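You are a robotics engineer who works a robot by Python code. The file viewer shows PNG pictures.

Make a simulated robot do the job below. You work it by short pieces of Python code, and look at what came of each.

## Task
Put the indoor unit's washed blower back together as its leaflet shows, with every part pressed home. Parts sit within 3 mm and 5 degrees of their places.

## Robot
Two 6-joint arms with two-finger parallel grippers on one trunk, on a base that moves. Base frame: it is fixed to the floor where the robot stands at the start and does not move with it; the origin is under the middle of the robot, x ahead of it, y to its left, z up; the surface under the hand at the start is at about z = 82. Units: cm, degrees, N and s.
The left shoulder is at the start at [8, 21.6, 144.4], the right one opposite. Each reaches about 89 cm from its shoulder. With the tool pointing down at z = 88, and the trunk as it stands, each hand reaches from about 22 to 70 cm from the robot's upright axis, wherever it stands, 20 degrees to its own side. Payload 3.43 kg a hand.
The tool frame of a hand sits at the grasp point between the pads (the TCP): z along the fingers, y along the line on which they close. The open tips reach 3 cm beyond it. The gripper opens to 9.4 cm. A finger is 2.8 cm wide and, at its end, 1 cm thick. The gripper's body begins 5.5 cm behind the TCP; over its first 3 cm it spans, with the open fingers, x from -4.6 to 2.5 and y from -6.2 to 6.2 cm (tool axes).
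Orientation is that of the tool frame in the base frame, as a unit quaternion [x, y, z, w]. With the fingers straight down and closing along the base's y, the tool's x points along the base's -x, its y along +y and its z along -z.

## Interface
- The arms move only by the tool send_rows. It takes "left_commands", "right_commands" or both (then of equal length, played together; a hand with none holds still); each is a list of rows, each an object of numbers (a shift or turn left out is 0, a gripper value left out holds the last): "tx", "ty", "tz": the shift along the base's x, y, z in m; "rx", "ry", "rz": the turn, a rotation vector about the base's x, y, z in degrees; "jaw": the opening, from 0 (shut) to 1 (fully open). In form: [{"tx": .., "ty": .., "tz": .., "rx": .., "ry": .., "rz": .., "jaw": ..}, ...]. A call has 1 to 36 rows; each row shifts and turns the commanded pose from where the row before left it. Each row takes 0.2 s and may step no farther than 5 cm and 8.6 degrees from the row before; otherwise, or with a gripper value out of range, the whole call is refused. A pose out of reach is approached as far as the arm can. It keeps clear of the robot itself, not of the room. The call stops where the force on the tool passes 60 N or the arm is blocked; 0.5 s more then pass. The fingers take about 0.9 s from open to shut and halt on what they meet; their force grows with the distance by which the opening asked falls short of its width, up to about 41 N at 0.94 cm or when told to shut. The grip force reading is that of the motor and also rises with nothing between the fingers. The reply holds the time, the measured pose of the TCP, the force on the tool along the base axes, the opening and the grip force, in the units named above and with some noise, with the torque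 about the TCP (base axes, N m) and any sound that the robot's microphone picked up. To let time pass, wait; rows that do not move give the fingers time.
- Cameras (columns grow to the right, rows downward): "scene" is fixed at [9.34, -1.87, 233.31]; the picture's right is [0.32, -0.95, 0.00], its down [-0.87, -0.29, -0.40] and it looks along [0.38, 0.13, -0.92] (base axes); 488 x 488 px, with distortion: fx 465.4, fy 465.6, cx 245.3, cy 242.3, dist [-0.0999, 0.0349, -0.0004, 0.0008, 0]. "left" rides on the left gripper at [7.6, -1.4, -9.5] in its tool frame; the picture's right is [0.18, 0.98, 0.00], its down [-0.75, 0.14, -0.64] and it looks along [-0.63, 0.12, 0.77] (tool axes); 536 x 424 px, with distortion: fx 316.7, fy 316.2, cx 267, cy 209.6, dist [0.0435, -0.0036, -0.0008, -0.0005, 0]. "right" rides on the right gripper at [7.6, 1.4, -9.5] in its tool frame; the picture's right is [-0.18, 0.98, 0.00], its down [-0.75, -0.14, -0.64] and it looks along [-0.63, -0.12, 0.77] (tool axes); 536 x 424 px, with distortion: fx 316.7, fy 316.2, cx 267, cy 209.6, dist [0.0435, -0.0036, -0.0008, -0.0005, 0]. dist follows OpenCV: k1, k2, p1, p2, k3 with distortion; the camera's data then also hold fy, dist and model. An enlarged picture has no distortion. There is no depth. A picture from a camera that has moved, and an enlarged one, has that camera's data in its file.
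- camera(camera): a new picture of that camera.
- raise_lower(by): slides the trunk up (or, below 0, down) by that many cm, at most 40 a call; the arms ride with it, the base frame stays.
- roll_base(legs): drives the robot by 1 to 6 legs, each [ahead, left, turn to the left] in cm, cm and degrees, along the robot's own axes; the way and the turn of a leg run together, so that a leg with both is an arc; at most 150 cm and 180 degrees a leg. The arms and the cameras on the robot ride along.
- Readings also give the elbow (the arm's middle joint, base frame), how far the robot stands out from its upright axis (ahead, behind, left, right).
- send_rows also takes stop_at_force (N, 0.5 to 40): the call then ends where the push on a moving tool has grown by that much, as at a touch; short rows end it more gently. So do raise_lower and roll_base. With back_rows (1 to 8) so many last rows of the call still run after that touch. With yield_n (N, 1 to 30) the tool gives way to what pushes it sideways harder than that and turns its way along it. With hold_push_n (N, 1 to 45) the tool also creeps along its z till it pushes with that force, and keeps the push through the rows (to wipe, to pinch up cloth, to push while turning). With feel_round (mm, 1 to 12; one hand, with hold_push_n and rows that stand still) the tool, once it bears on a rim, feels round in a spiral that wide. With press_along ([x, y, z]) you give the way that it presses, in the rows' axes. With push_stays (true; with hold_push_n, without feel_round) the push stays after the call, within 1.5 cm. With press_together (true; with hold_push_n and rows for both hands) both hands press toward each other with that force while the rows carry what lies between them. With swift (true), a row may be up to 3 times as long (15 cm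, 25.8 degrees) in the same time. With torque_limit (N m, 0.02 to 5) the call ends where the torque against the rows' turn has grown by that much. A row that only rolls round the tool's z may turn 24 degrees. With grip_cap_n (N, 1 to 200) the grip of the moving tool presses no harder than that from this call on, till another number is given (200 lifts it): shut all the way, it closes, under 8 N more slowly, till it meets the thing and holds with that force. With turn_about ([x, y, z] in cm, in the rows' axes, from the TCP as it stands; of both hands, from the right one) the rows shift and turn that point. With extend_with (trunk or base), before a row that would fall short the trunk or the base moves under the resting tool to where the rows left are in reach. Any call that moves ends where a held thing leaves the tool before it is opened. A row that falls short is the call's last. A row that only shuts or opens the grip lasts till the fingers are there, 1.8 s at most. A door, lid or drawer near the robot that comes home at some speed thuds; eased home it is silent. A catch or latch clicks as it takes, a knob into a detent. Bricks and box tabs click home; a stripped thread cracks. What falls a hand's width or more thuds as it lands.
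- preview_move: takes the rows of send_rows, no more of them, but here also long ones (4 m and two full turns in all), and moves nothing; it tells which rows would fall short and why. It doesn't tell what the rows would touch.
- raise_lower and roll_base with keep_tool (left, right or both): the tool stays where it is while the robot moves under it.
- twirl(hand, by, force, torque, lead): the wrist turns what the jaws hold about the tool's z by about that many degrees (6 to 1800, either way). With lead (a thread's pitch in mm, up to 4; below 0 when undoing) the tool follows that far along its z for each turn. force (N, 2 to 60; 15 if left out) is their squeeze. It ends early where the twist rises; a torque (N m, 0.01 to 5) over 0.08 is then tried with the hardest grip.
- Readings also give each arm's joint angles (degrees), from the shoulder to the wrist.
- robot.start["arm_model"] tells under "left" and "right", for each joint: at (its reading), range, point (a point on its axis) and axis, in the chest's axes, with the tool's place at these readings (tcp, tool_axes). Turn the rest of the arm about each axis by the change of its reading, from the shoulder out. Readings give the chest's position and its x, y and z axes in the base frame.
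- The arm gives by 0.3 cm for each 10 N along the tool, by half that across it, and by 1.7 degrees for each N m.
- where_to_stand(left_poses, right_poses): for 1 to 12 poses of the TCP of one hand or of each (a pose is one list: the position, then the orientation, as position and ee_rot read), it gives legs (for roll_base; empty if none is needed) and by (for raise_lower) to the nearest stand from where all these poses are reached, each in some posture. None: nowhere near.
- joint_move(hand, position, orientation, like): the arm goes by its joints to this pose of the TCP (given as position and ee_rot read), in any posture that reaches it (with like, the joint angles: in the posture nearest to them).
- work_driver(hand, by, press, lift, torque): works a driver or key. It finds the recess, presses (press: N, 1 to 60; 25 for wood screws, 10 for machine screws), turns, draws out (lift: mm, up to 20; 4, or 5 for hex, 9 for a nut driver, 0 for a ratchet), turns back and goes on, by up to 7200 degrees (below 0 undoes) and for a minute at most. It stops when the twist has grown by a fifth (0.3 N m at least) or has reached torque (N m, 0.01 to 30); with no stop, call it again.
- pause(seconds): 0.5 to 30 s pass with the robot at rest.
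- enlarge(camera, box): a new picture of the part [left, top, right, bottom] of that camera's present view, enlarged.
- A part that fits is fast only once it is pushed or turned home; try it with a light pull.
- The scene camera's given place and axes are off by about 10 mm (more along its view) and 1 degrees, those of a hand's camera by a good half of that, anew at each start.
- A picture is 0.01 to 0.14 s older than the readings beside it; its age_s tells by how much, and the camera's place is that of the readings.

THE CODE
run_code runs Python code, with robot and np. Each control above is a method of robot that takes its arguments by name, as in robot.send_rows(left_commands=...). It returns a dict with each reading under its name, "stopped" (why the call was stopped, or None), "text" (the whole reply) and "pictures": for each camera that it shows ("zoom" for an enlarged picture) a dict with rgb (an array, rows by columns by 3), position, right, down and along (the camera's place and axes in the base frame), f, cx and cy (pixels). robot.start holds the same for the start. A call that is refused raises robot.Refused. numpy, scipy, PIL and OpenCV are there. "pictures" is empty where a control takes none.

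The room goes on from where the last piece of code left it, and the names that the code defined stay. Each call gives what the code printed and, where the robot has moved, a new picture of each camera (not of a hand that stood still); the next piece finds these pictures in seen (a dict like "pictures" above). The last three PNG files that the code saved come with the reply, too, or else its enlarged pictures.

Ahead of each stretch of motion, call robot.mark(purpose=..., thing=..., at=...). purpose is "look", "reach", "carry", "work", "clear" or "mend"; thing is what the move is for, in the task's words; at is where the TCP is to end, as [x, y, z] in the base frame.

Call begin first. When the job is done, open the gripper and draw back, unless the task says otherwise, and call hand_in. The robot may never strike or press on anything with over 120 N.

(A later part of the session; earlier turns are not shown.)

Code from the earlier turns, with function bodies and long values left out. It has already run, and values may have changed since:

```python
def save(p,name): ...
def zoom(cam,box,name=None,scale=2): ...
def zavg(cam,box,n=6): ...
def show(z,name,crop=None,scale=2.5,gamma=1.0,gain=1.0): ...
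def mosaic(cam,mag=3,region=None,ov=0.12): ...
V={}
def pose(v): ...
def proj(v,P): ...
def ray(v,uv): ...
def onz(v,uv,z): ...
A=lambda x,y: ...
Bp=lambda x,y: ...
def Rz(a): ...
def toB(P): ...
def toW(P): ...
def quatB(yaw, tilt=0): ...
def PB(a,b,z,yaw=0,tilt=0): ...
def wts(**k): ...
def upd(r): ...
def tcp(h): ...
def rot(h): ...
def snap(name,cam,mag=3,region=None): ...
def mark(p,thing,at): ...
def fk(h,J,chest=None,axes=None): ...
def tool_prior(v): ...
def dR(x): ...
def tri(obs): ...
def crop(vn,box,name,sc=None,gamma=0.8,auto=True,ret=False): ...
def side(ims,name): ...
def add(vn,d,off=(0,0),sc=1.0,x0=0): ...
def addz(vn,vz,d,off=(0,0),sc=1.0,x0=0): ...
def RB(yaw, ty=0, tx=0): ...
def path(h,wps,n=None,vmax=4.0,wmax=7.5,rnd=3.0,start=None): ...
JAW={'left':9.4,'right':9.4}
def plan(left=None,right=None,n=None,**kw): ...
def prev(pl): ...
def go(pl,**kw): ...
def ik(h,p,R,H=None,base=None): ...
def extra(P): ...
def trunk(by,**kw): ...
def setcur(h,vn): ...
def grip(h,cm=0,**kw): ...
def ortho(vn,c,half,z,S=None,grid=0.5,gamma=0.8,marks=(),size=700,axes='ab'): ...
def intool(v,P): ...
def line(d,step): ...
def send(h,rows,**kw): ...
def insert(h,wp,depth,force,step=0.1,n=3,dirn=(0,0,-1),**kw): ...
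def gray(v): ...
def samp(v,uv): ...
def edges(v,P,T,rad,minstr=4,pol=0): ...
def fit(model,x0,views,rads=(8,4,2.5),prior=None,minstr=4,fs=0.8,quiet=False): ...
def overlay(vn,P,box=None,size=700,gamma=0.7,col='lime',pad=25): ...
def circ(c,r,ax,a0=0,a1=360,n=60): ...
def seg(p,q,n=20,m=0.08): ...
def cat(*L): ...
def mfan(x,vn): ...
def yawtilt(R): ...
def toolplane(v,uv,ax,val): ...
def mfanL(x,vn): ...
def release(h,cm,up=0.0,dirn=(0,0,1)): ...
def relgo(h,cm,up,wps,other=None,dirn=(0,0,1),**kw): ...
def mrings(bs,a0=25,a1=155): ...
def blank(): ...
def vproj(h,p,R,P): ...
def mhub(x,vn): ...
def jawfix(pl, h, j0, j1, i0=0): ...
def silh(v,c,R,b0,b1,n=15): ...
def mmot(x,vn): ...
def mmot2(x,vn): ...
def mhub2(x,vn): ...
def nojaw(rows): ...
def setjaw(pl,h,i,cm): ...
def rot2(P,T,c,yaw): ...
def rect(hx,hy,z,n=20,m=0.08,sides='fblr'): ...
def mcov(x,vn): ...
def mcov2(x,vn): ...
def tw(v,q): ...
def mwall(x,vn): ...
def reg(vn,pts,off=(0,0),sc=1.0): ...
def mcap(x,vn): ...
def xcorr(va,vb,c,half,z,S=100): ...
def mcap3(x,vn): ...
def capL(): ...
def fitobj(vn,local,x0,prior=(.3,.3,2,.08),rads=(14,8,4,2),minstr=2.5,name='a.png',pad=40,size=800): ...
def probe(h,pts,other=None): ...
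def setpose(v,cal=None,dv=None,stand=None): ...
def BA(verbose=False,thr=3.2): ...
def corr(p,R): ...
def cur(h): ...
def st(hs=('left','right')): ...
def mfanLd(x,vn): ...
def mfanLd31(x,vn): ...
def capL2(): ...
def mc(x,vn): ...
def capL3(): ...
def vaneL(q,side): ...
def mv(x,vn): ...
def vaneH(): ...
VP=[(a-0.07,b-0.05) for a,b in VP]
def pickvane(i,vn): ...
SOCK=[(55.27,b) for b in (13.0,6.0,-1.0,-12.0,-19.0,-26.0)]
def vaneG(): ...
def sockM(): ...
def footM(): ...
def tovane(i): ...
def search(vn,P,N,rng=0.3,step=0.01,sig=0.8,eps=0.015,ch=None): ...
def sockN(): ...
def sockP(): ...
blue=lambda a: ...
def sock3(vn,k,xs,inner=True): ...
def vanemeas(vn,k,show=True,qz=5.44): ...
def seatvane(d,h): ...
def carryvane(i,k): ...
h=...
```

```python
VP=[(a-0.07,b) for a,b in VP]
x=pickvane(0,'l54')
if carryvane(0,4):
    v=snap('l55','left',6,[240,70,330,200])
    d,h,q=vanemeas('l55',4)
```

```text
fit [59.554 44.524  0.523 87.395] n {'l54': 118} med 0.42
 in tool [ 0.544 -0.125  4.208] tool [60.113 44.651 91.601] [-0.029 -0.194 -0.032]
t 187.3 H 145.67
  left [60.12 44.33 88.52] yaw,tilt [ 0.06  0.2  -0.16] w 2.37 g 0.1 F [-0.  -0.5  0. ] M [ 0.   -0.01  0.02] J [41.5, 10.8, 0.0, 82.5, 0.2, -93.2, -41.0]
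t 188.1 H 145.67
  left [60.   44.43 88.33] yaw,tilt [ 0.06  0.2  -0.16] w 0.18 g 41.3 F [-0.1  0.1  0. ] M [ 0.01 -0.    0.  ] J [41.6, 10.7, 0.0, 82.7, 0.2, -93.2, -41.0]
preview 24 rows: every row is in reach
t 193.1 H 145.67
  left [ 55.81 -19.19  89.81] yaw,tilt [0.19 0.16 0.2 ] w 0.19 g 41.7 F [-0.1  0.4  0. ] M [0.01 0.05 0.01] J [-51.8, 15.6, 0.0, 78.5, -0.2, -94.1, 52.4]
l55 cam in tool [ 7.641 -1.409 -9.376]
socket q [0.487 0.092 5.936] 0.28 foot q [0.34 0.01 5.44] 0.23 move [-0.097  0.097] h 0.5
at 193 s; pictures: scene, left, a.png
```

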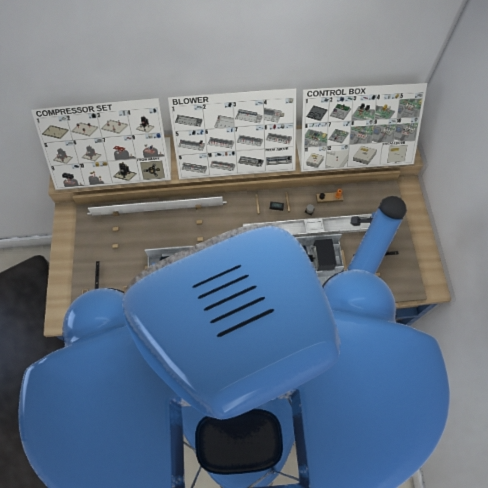

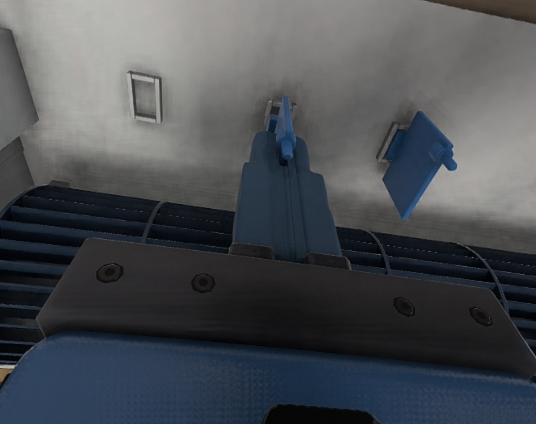

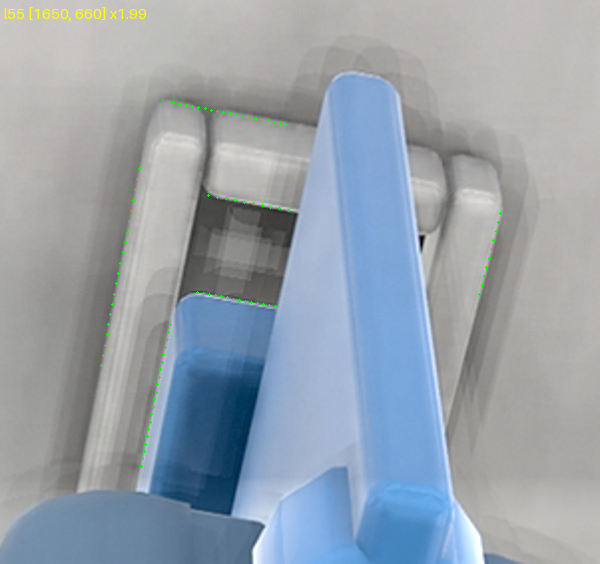

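```python
r=seatvane([-0.095,0.09],h)
v=snap('l56','left',6,[240,70,330,200]); crop('l56',(1560,520,2000,1000),'a.png',sc=1.2)
```

```text
t 196.0 H 145.7
  left [ 55.71 -19.07  88.83] yaw,tilt [0.06 0.3  0.29] w 0.19 g 41.0 F [-1.4  3.5  1.1] M [ 0.03 -0.01  0.  ] J [-51.9, 15.5, 0.0, 76.7, -0.2, -92.3, 52.4]
  >> heard: snap
  >> stopped in row 12 (left hand): the force on the tool changed by as much as was asked; the commanded pose now lies on the row's line, as far along as the tool got
l56 cam in tool [ 7.619 -1.324 -9.386]
a.png l56 off (1560, 520) sc 1.2
at 196 s; pictures: scene, left, a.png
```

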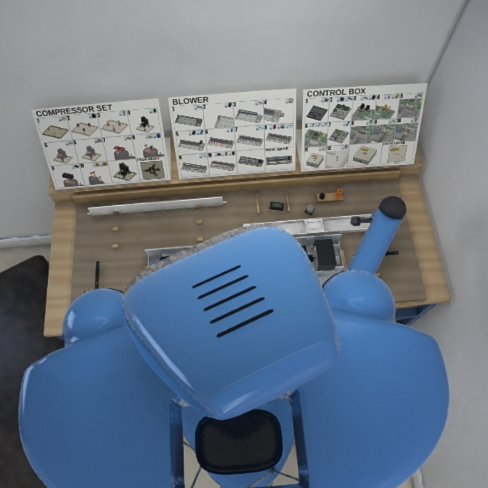

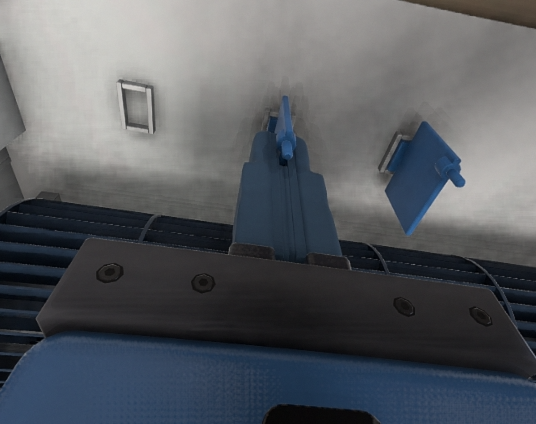

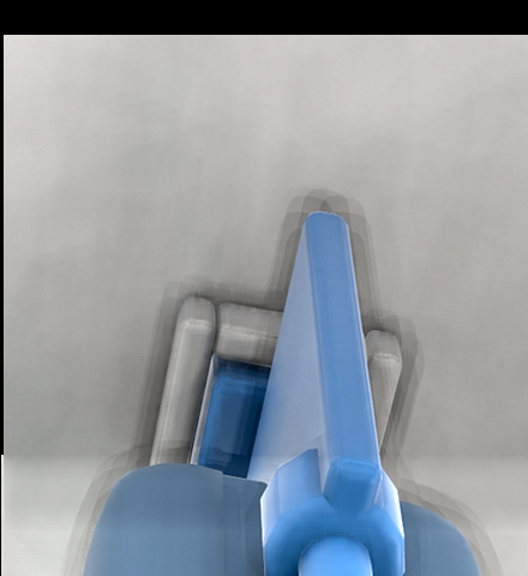

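```python
if tovane(3):
    v=snap('l57','left',3)
    x,q=fitobj('l57',vaneH(),[*VP[3],0,87.37],prior=(.3,.3,1,.06),rads=(12,6,3,2),pad=90,size=500)
```

```text
t 197.0 H 145.6
  left [ 55.78 -19.18  88.87] yaw,tilt [0.06 0.18 0.31] w 2.38 g 0.1 F [-1.2  1.3  0.9] M [-0.02  0.01 -0.01] J [-51.9, 15.7, 0.0, 76.4, -0.2, -92.2, 52.4]
preview 22 rows: every row is in reach
t 201.8 H 145.6
  left [52.41 44.53 91.51] yaw,tilt [-0.06  0.2  -0.16] w 2.38 g 0.0 F [-0.5  0.8 -0.3] M [ 0.    0.   -0.01] J [49.5, 2.3, 0.0, 98.5, 0.2, -100.9, -48.9]
l57 cam in tool [ 7.559 -1.324 -9.323]
fit [52.053 44.494  0.473 87.395] n {'l57': 119} med 0.44
 in tool [ 0.369 -0.035  4.078] tool [52.416 44.544 91.473] [-0.123  0.084 -0.217]
at 202 s; pictures: scene, left, a.png
```

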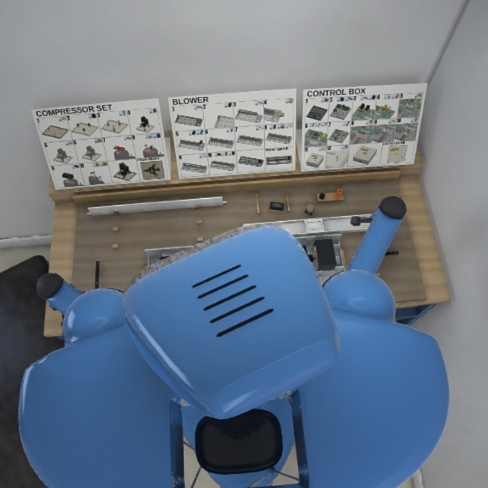

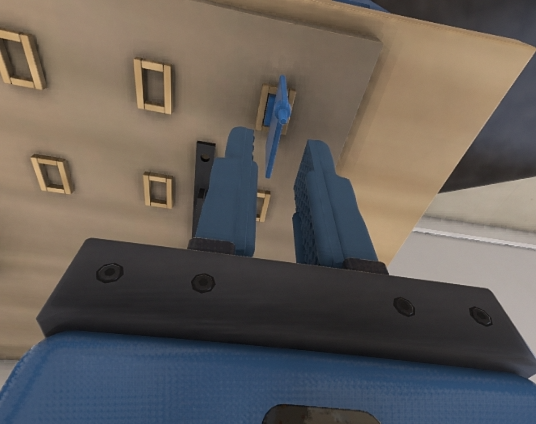

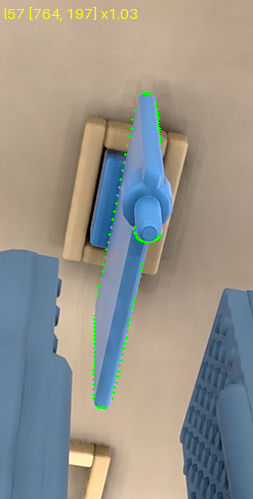

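```python
x=pickvane(3,'l57')
if carryvane(3,5):
    v=snap('l58','left',6,[240,70,330,200])
    d,h,q=vanemeas('l58',5)
```

```text
fit [52.053 44.494  0.473 87.395] n {'l57': 119} med 0.44
 in tool [ 0.369 -0.035  4.078] tool [52.416 44.544 91.473] [-0.123  0.084 -0.217]
t 202.7 H 145.6
  left [52.78 44.55 88.44] yaw,tilt [-0.06  0.2  -0.16] w 2.38 g 0.0 F [-0.4  0.2 -0.5] M [-0.02  0.01  0.02] J [49.2, 2.4, 0.0, 93.0, 0.2, -95.4, -48.6]
t 203.5 H 145.6
  left [52.81 44.54 88.48] yaw,tilt [-0.06 -0.5  -0.13] w 0.18 g 41.0 F [-0.2  0.   0.3] M [ 0.03 -0.    0.  ] J [48.9, 2.6, 0.0, 92.8, -0.2, -95.7, -48.4]
preview 26 rows: every row is in reach
t 208.9 H 145.6
  left [ 56.03 -25.99  89.74] yaw,tilt [0.08 0.18 0.31] w 0.18 g 40.9 F [ 0.2 -0.4  0. ] M [ 0.05  0.01 -0.02] J [-56.5, 26.2, 0.0, 62.2, -0.3, -88.6, 57.1]
l58 cam in tool [ 7.619 -1.348 -9.272]
socket q [ 0.628 -0.058  5.801] 0.28 foot q [ 0.51 -0.    5.44] 0.21 move [-0.068 -0.043] h 0.36
at 209 s; pictures: scene, left, a.png
```

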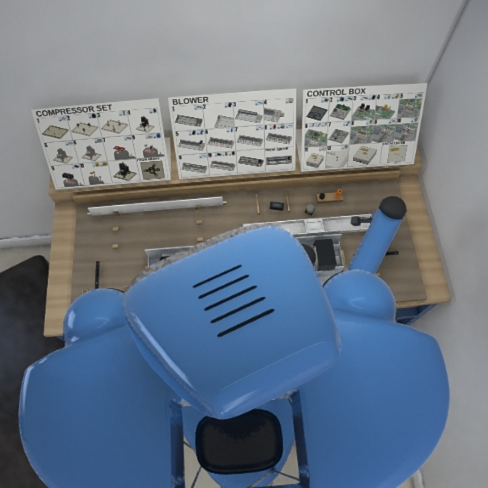

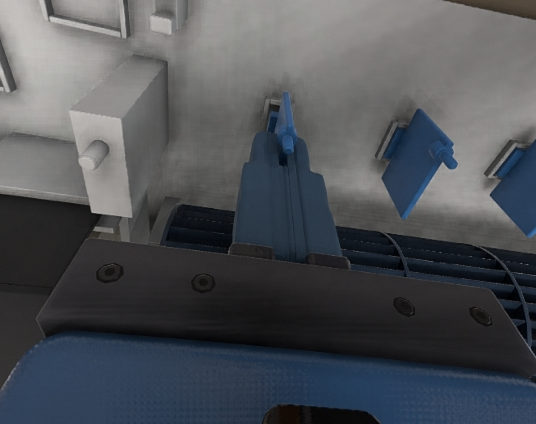

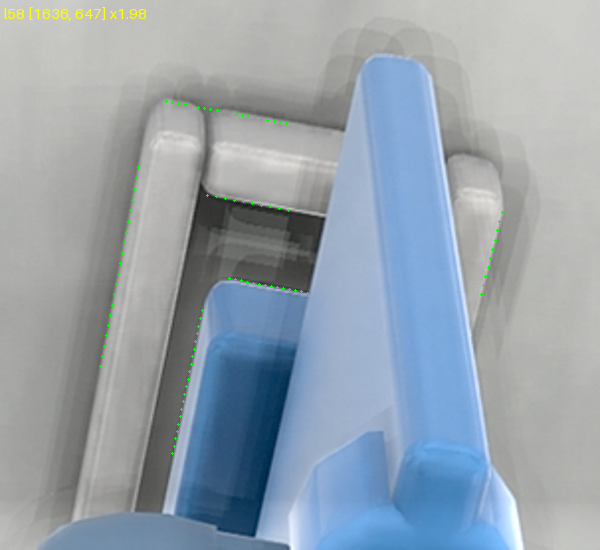

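```python
v=snap('l58b','left',3)
r=seatvane([-0.08,-0.045],h)
v=snap('l59','left',3); crop('l59',(60,60,1660,900),'a.png',sc=1)
```

```text
l58b cam in tool [ 7.619 -1.348 -9.272]
t 211.7 H 145.58
  left [ 55.83 -26.05  88.89] yaw,tilt [ 0.08 -0.04  0.36] w 0.18 g 40.6 F [-0.9  2.4  0.8] M [0.03 0.09 0.05] J [-56.5, 26.7, 0.0, 59.8, -0.1, -86.9, 57.1]
  >> heard: snap
  >> stopped in row 12 (left hand): the force on the tool changed by as much as was asked; the commanded pose now lies on the row's line, as far along as the tool got
l59 cam in tool [ 7.69  -1.367 -9.423]
a.png l59 off (60, 60) sc 1
at 212 s; pictures: scene, left, a.png
```

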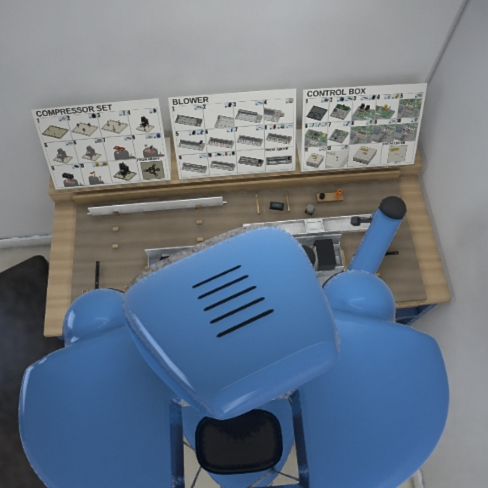

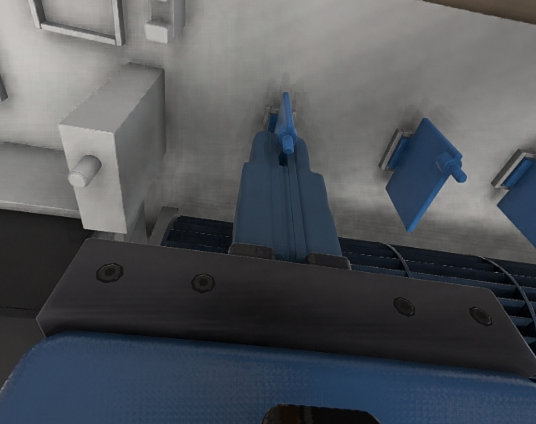

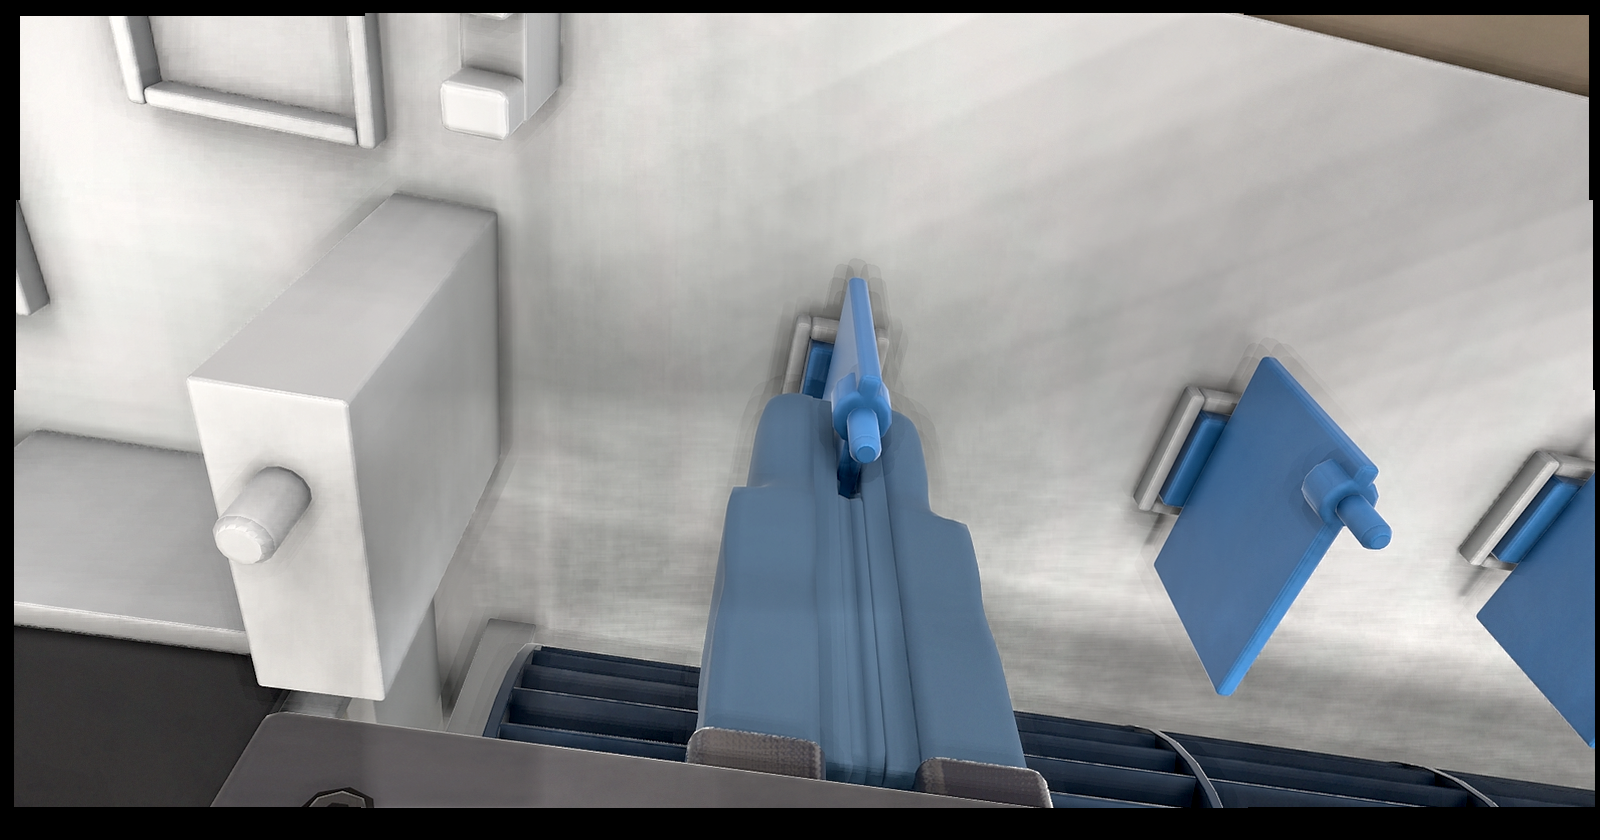

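```python
print(sorted(V.keys()))
V['s9']=mosaic('scene',6,[165,88,300,182]); V['s9']['name']='s9'
v=V['s9']; m=v['rgb'].sum(2)>0; ys,xs=np.where(m); box=(xs.min(),ys.min(),xs.max(),ys.max())
crop('s9',box,'a.png',sc=2,gamma=1.2)
side([crop('l46b',(850,120,1250,860),None,1.3,ret=True),crop('l54',(580,60,830,820),None,1.3,ret=True)],'b.png')
crop('r34',(60,60,1660,1060),'c.png',sc=1)
```

```text
['l0', 'l1', 'l10', 'l11', 'l12', 'l13', 'l14', 'l15', 'l2', 'l3', 'l34', 'l35', 'l36', 'l37', 'l38', 'l39', 'l4', 'l40', 'l41', 'l42', 'l43', 'l44', 'l45', 'l46', 'l46b', 'l47', 'l48', 'l49', 'l5', 'l50', 'l51', 'l52', 'l53', 'l54', 'l55', 'l56', 'l57', 'l58', 'l58b', 'l59', 'l6', 'l7', 'l8', 'l9', 'l9b', 'l9c', 'r0', 'r1', 'r15', 'r16', 'r17', 'r18', 'r19', 'r1z', 'r2', 'r20', 'r21', 'r22', 'r23', 'r24', 'r25', 'r26', 'r27', 'r28', 'r29', 'r3', 'r30', 'r31', 'r32', 'r33', 'r34', 's0', 's1', 's14', 's15', 's16', 's23', 's3']
a.png s9 off (np.int64(1103), np.int64(639)) sc 2
c.png r34 off (60, 60) sc 1
at 212 s; pictures: a.png, b.png, c.png
```

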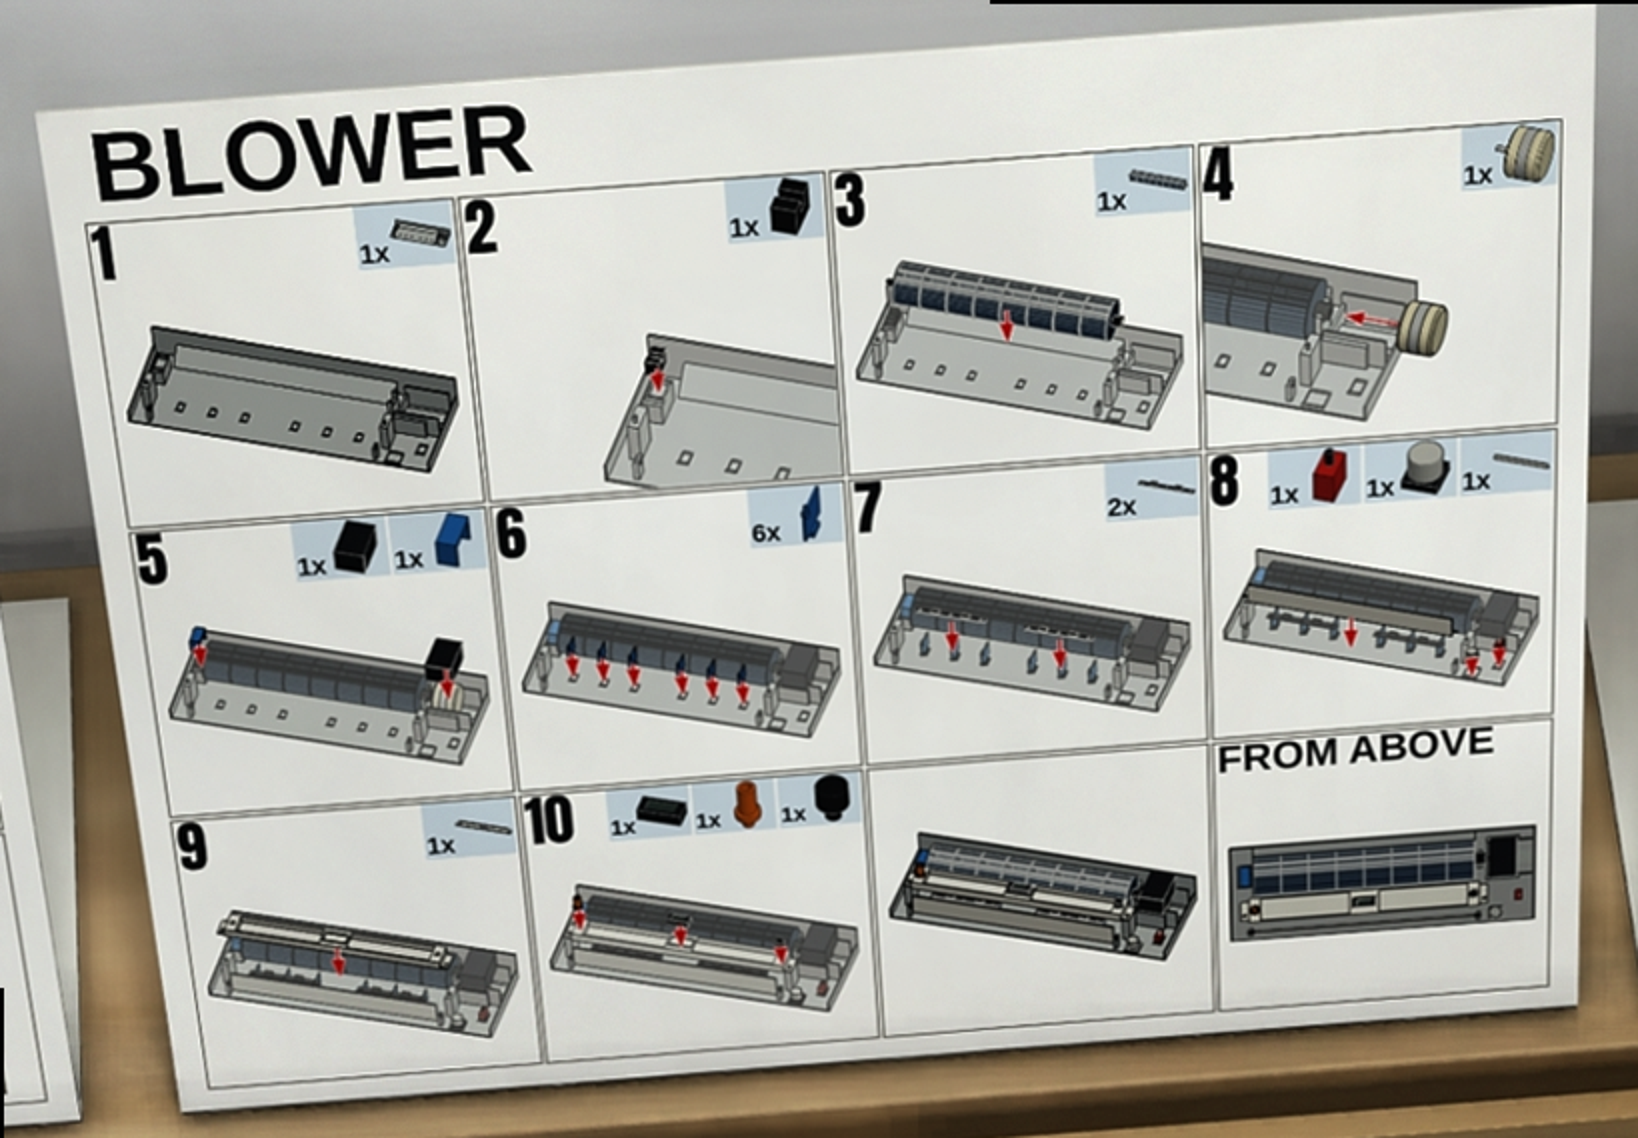

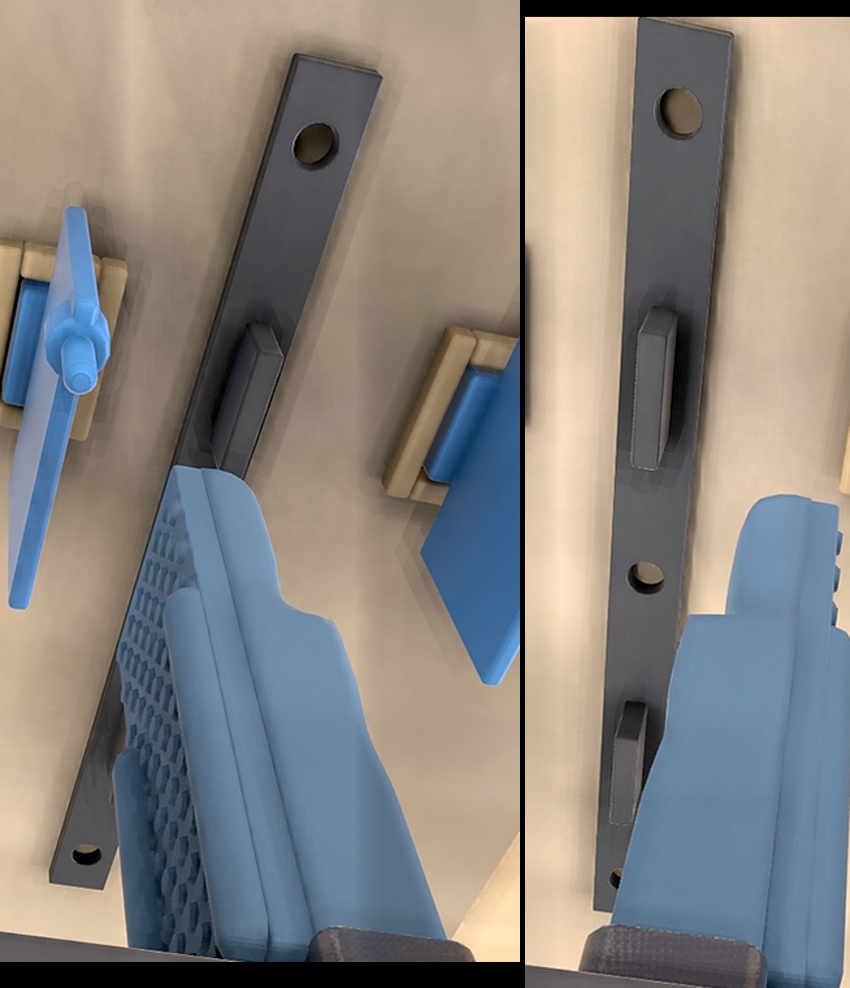

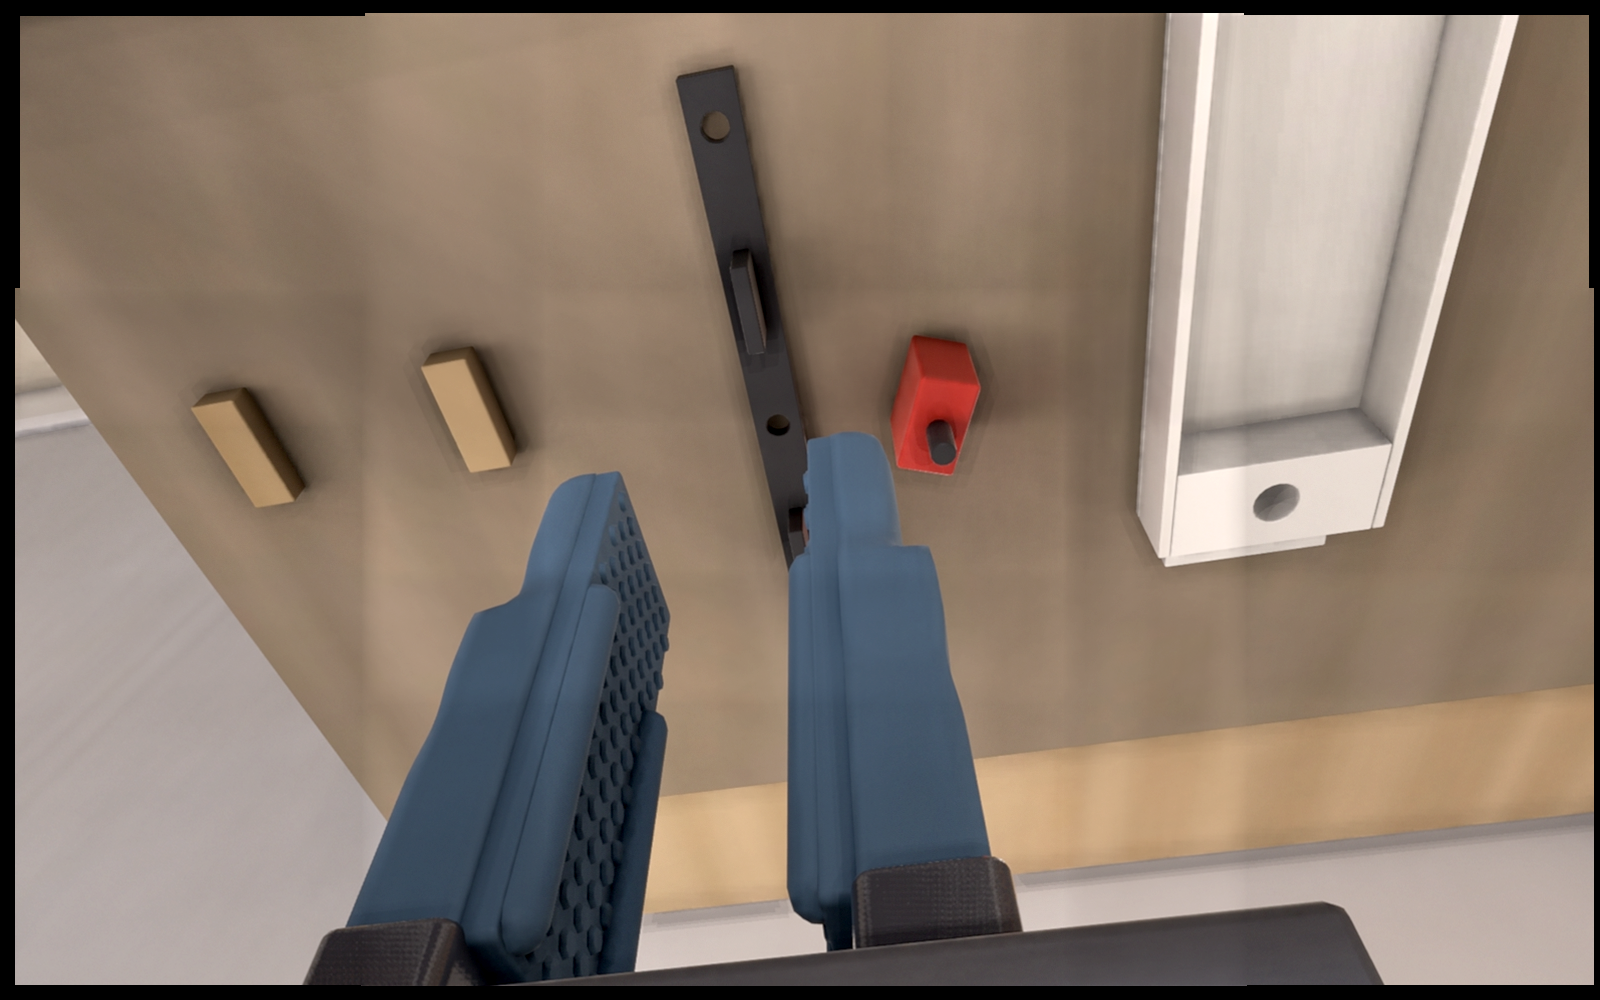

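```python
a=ortho('l46b',(62,40.6),(8,2),83.43,S=60); b=ortho('l54',(62,40.6),(8,2),83.43,S=60); c=ortho('l46b',(62,40.6),(8,2),84.45,S=60); d_=ortho('l54',(62,40.6),(8,2),84.45,S=60)
side([a,b,c,d_],'a.png')
side([ortho('r34',(65.33,-54),(1.5,6.5),z,S=110) for z in (83.43,)],'b.png')
```

```text
at 212 s; pictures: a.png, b.png
```

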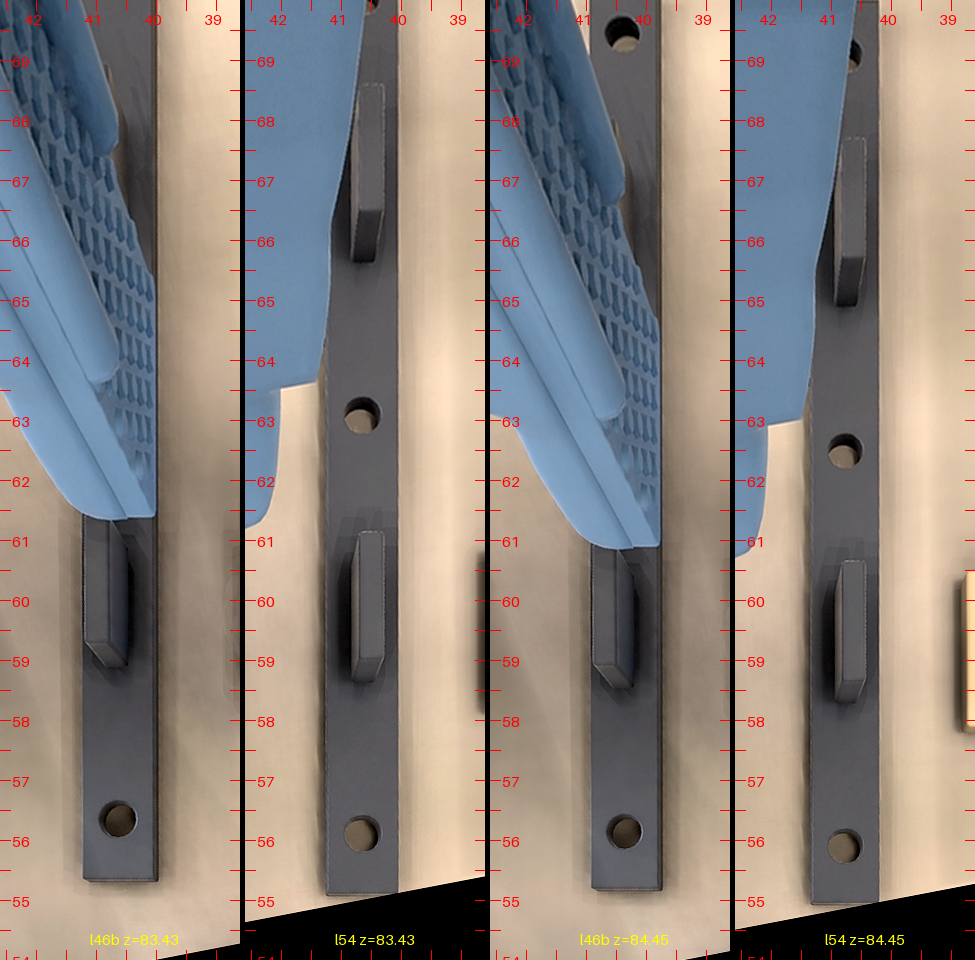

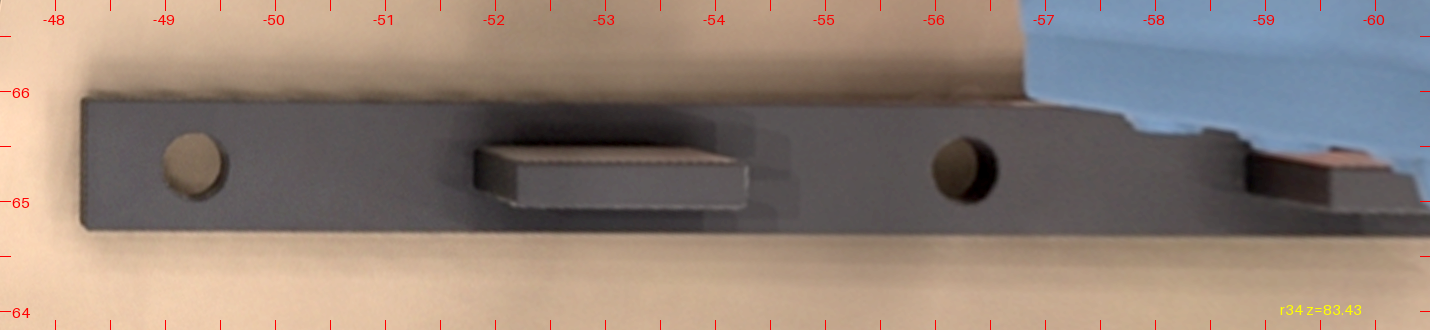

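```python
p0=cur('left')[0]
mark('clear','vane',p0+[0,0,4]); grip('left',1.7)
p0=cur('left')[0]
pl=plan(left=[dict(p=[p0[0],p0[1],94.3],r=2),dict(p=[55.7,15,96.0],r=6),dict(p=[59.7,38,95.0],r=5),dict(p=[59.7,40.61,89.0],yaw=0,ty=0,tx=0)],
        right=[dict(p=[65.33,-52.8,89.0],yaw=-90,ty=0,tx=0)],vmax=4.2)
setjaw(pl,'right',3,1.7)
r=prev(pl)
if 'short' not in r['text']:
    mark('reach','link bars',[59.7,40.61,86.6]); go(pl)
    snap('l60','left',4,[160,0,400,230]); snap('r60','right',4,[140,0,380,230])
    side([ortho('l60',(59,40.6),(5,2),83.43,S=90),ortho('l60',(59,40.6),(5,2),84.45,S=90)],'a.png')
    ortho('r60',(65.33,-52),(2,5),83.43,S=110).save('b.png')
```

```text
t 212.5 H 145.68
  left [ 55.96 -26.28  88.78] yaw,tilt [ 0.08 -0.04  0.36] w 1.65 g 0.0 F [-0.9  1.1  1.1] M [-0.02 -0.    0.01] J [-56.5, 27.0, 0.0, 59.4, -0.1, -86.7, 57.1]
preview 23 rows: every row is in reach
t 217.7 H 145.68
  left [59.61 40.88 89.16] yaw,tilt [ 0.08 -0.02 -0.11] w 1.65 g 0.0 F [ 0.2  0.  -0.1] M [-0.    0.04  0.  ] J [38.1, 6.5, 0.0, 89.3, 0.1, -95.9, -37.6]
  right [ 65.46 -52.79  89.01] yaw,tilt [-89.8   -0.12   0.19] w 1.66 g 0.1 F [-0.3 -0.4  0.3] M [0.02 0.   0.  ] J [34.4, 17.0, 0.0, 75.0, 0.0, -92.2, 55.0]
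l60 cam in tool [ 7.624 -1.474 -9.444]
r60 cam in tool [ 7.558  1.43  -9.498]
at 218 s; pictures: scene, right, left, a.png, b.png
```

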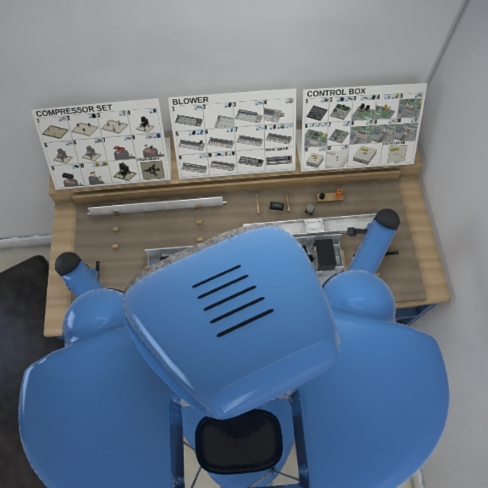

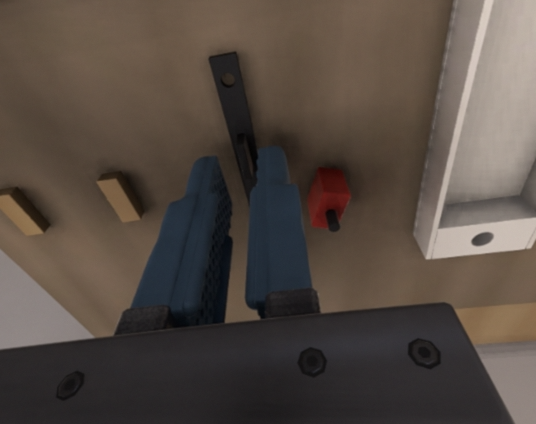

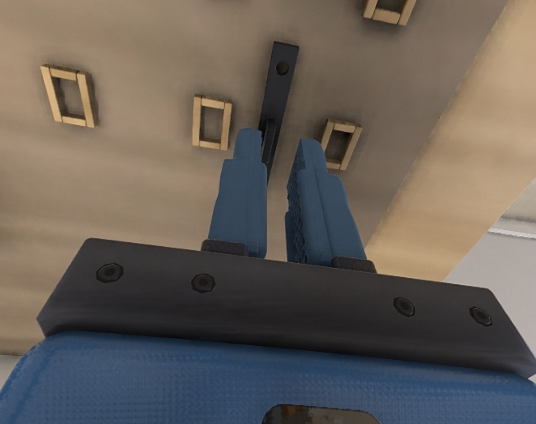

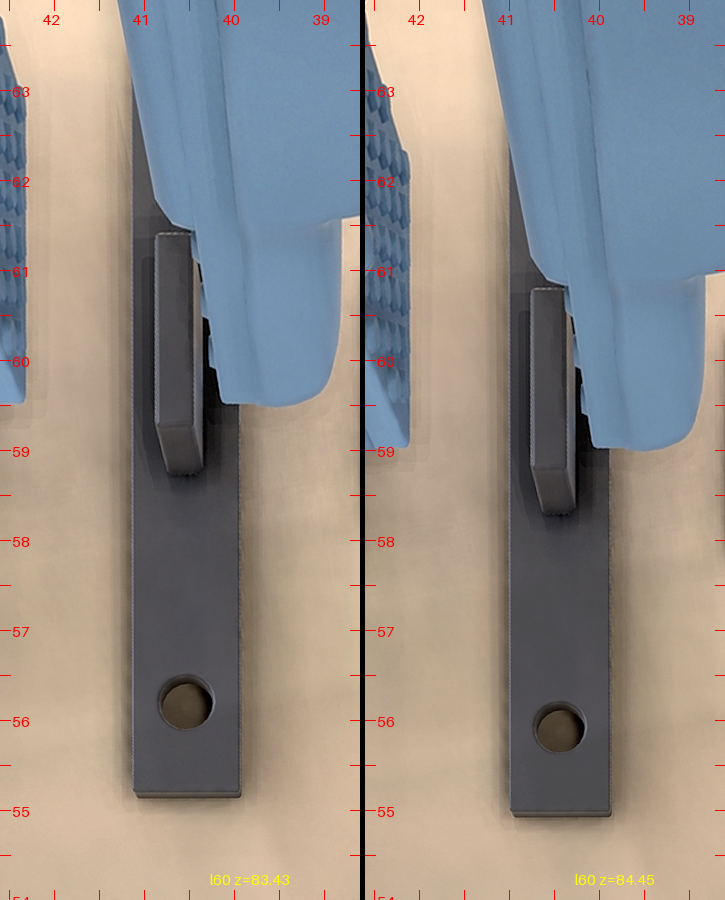

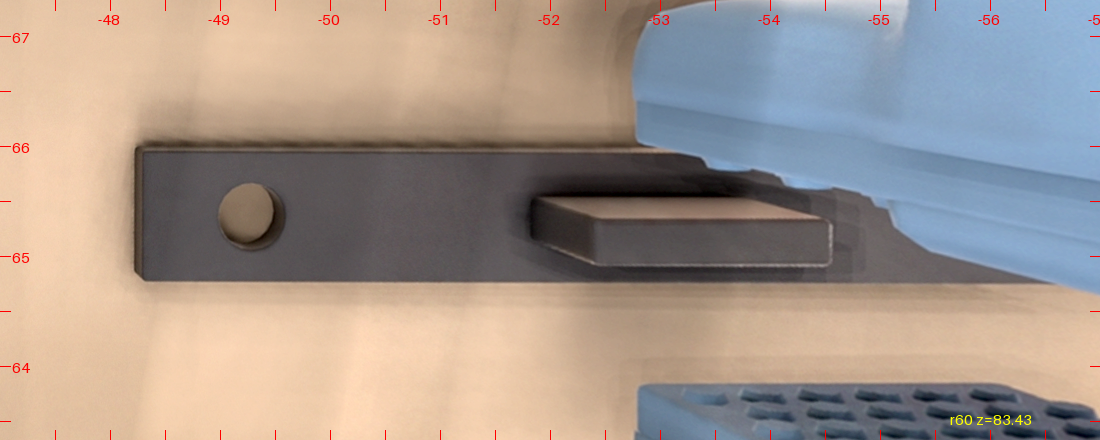

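```python
def linkM(side_):
    # side_=+1: camera on the +y side of the bar; silhouette of that side is the bottom edge
    zs={1:(-0.3,0),-1:(0,-0.3)}[side_]
    return cat(seg([-4.4,0.6,0],[-1.3,0.6,0],24),seg([-4.4,-0.6,0],[-1.3,-0.6,0],24),seg([-4.5,-0.5,0],[-4.5,0.5,0],12),circ([-3.5,0,0],0.3,'z',n=36),
               seg([1,-0.15,1.2],[1,0.15,1.2],8),seg([-1,-0.15,1.2],[-1,0.15,1.2],8),seg([-0.9,-0.2*side_,1.18],[0.9,-0.2*side_,1.18],16))
xl,ql=fitobj('l60',linkM(-1),[59.7,40.52,0,83.43],prior=(.3,.3,1,.15),rads=(5,3,2),minstr=1.5,name='a.png',size=700)
xr,qr=fitobj('r60',linkM(1),[65.37,-52.8,-90,83.43],prior=(.3,.3,1,.15),rads=(5,3,2),minstr=1.5,name='b.png',size=700)
```

```text
fit [59.703 40.544  0.244 83.428] n {'l60': 117} med 0.47
 in tool [-0.1   -0.32   5.723] tool [59.605 40.873 89.151] [ 0.018 -0.021 -0.088]
fit [ 65.339 -52.799 -90.452  83.397] n {'r60': 119} med 0.31
 in tool [-0.017 -0.107  5.616] tool [ 65.46  -52.797  89.013] [-89.853  -0.142   0.15 ]
at 218 s; pictures: a.png, b.png
```

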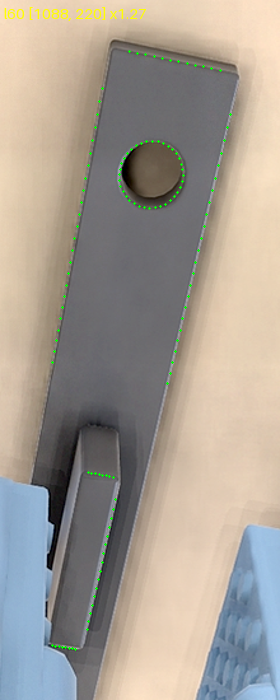

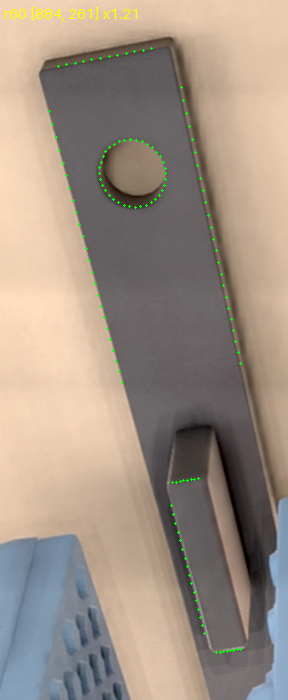

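```python
setcur('left','l60'); setcur('right','r60')
tl=np.array([xl[0],xl[1]+0.1,xl[3]+3.2]); tr=np.array([xr[0],xr[1],xr[3]+3.2])
mark('reach','link bars',tl)
go(plan(left=[dict(p=tl,yaw=0.2,ty=0,tx=0)],right=[dict(p=tr,yaw=-90.4,ty=0,tx=0)],n=4))
r=upd(robot.send_rows(left_commands=[dict(jaw=0.0)],right_commands=[dict(jaw=0.0)])); JAW['left']=JAW['right']=0; st()
snap('l61','left',4,[160,0,400,230]); snap('r61','right',4,[140,0,380,230])
def linkG():
    return cat(seg([-4.4,0.6,0],[-1.6,0.6,0],24),seg([-4.4,-0.6,0],[-1.6,-0.6,0],24),seg([-4.5,-0.5,0],[-4.5,0.5,0],12),circ([-3.5,0,0],0.3,'z',n=36))
xl,ql=fitobj('l61',linkG(),[xl[0],xl[1],0,83.43],prior=(.3,.3,1,.15),rads=(8,5,3,2),minstr=1.5,name='a.png',size=600,pad=120)
xr,qr=fitobj('r61',linkG(),[xr[0],xr[1],-90,83.43],prior=(.3,.3,1,.15),rads=(8,5,3,2),minstr=1.5,name='b.png',size=600,pad=120)
```

```text
t 218.9 H 145.68
  left [59.6  40.54 86.6 ] yaw,tilt [ 0.08 -0.02 -0.11] w 1.65 g 0.1 F [-0.7 -0.6 -0.6] M [ 0.    0.   -0.01] J [37.7, 6.5, 0.0, 84.7, 0.1, -91.2, -37.2]
  right [ 65.26 -52.73  86.59] yaw,tilt [-90.37  -0.16   0.03] w 1.66 g 0.0 F [-0.4  0.5 -0.9] M [-0.04 -0.01  0.  ] J [34.5, 17.2, 0.0, 70.3, 0.0, -87.7, 55.5]
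t 220.1 H 145.68
  left [59.61 40.63 86.57] yaw,tilt [ 0.08 -0.02 -0.11] w 0.26 g 41.4 F [-0.  -0.   0.2] M [0.03 0.03 0.02] J [37.7, 6.5, 0.0, 84.8, 0.1, -91.3, -37.2]
  right [ 65.28 -52.72  86.56] yaw,tilt [-90.37  -0.26  -0.44] w 1.06 g 41.3 F [ 0.2 -0.2 -0.1] M [ 0.    0.03 -0.02] J [34.3, 17.1, 0.0, 70.4, -0.4, -87.4, 55.7]
l61 cam in tool [ 7.485 -1.58  -9.444]
r61 cam in tool [ 7.645  1.401 -9.446]
fit [59.736 40.63   0.077 83.063] n {'l61': 88} med 0.06
 in tool [-0.098  0.034  3.502] tool [59.633 40.601 86.564] [-0.01   0.093 -0.072]
fit [ 65.352 -52.644 -90.381  83.784] n {'r61': 71} med 0.08
 in tool [0.087 0.081 2.766] tool [ 65.281 -52.709  86.551] [-90.339  -0.225  -0.438]
at 220 s; pictures: scene, right, left, a.png, b.png
```

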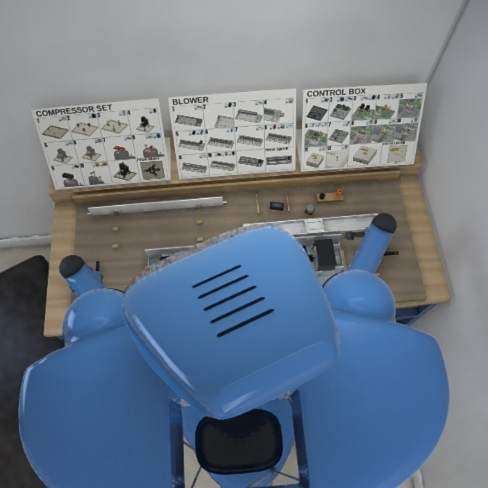

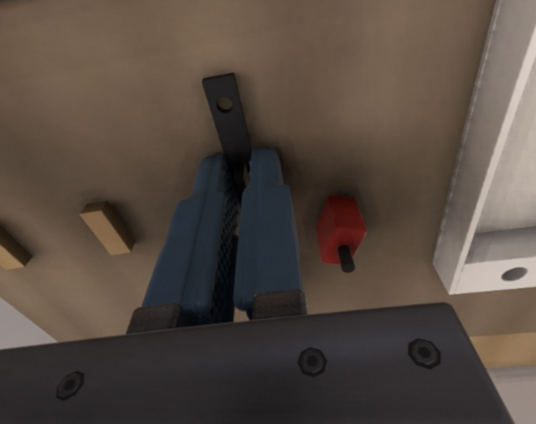

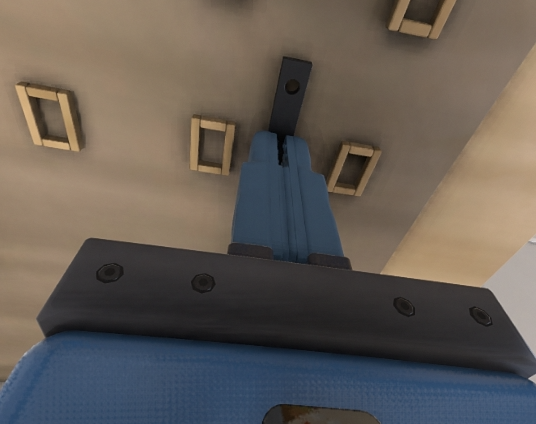

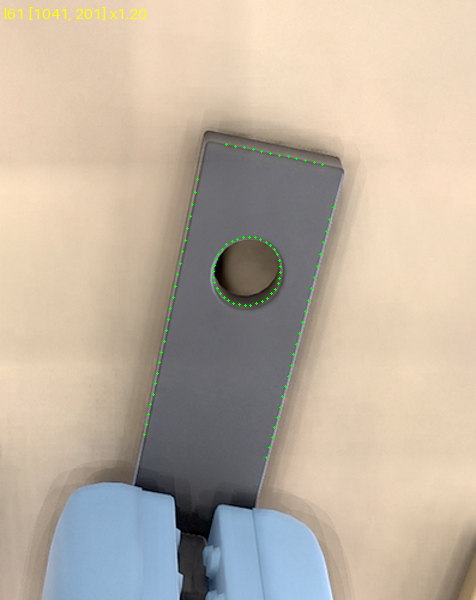

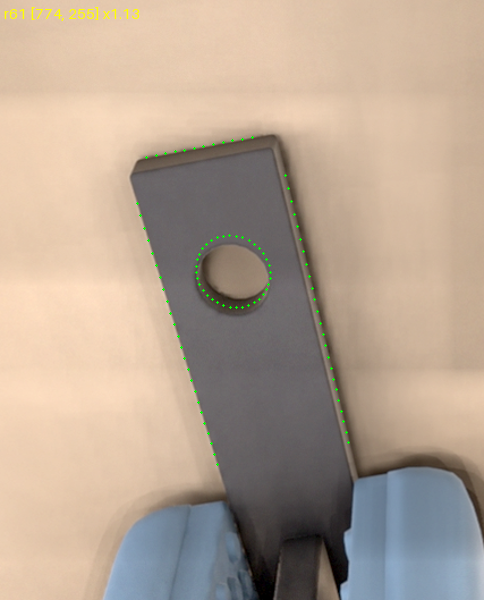

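```python
snap('r61z','right',6,[190,100,290,210]); snap('l61z','left',6,[240,80,330,190])
side([crop('r61z',(1300,780,1850,1300),None,1.6,ret=True),crop('l61z',(1560,700,2050,1200),None,1.6,ret=True)],'a.png')
print(V['r61z']['w'],V['l61z']['w'])
```

```text
r61z cam in tool [ 7.645  1.401 -9.446]
l61z cam in tool [ 7.485 -1.58  -9.444]
1.06 0.26
at 220 s; pictures: a.png
```

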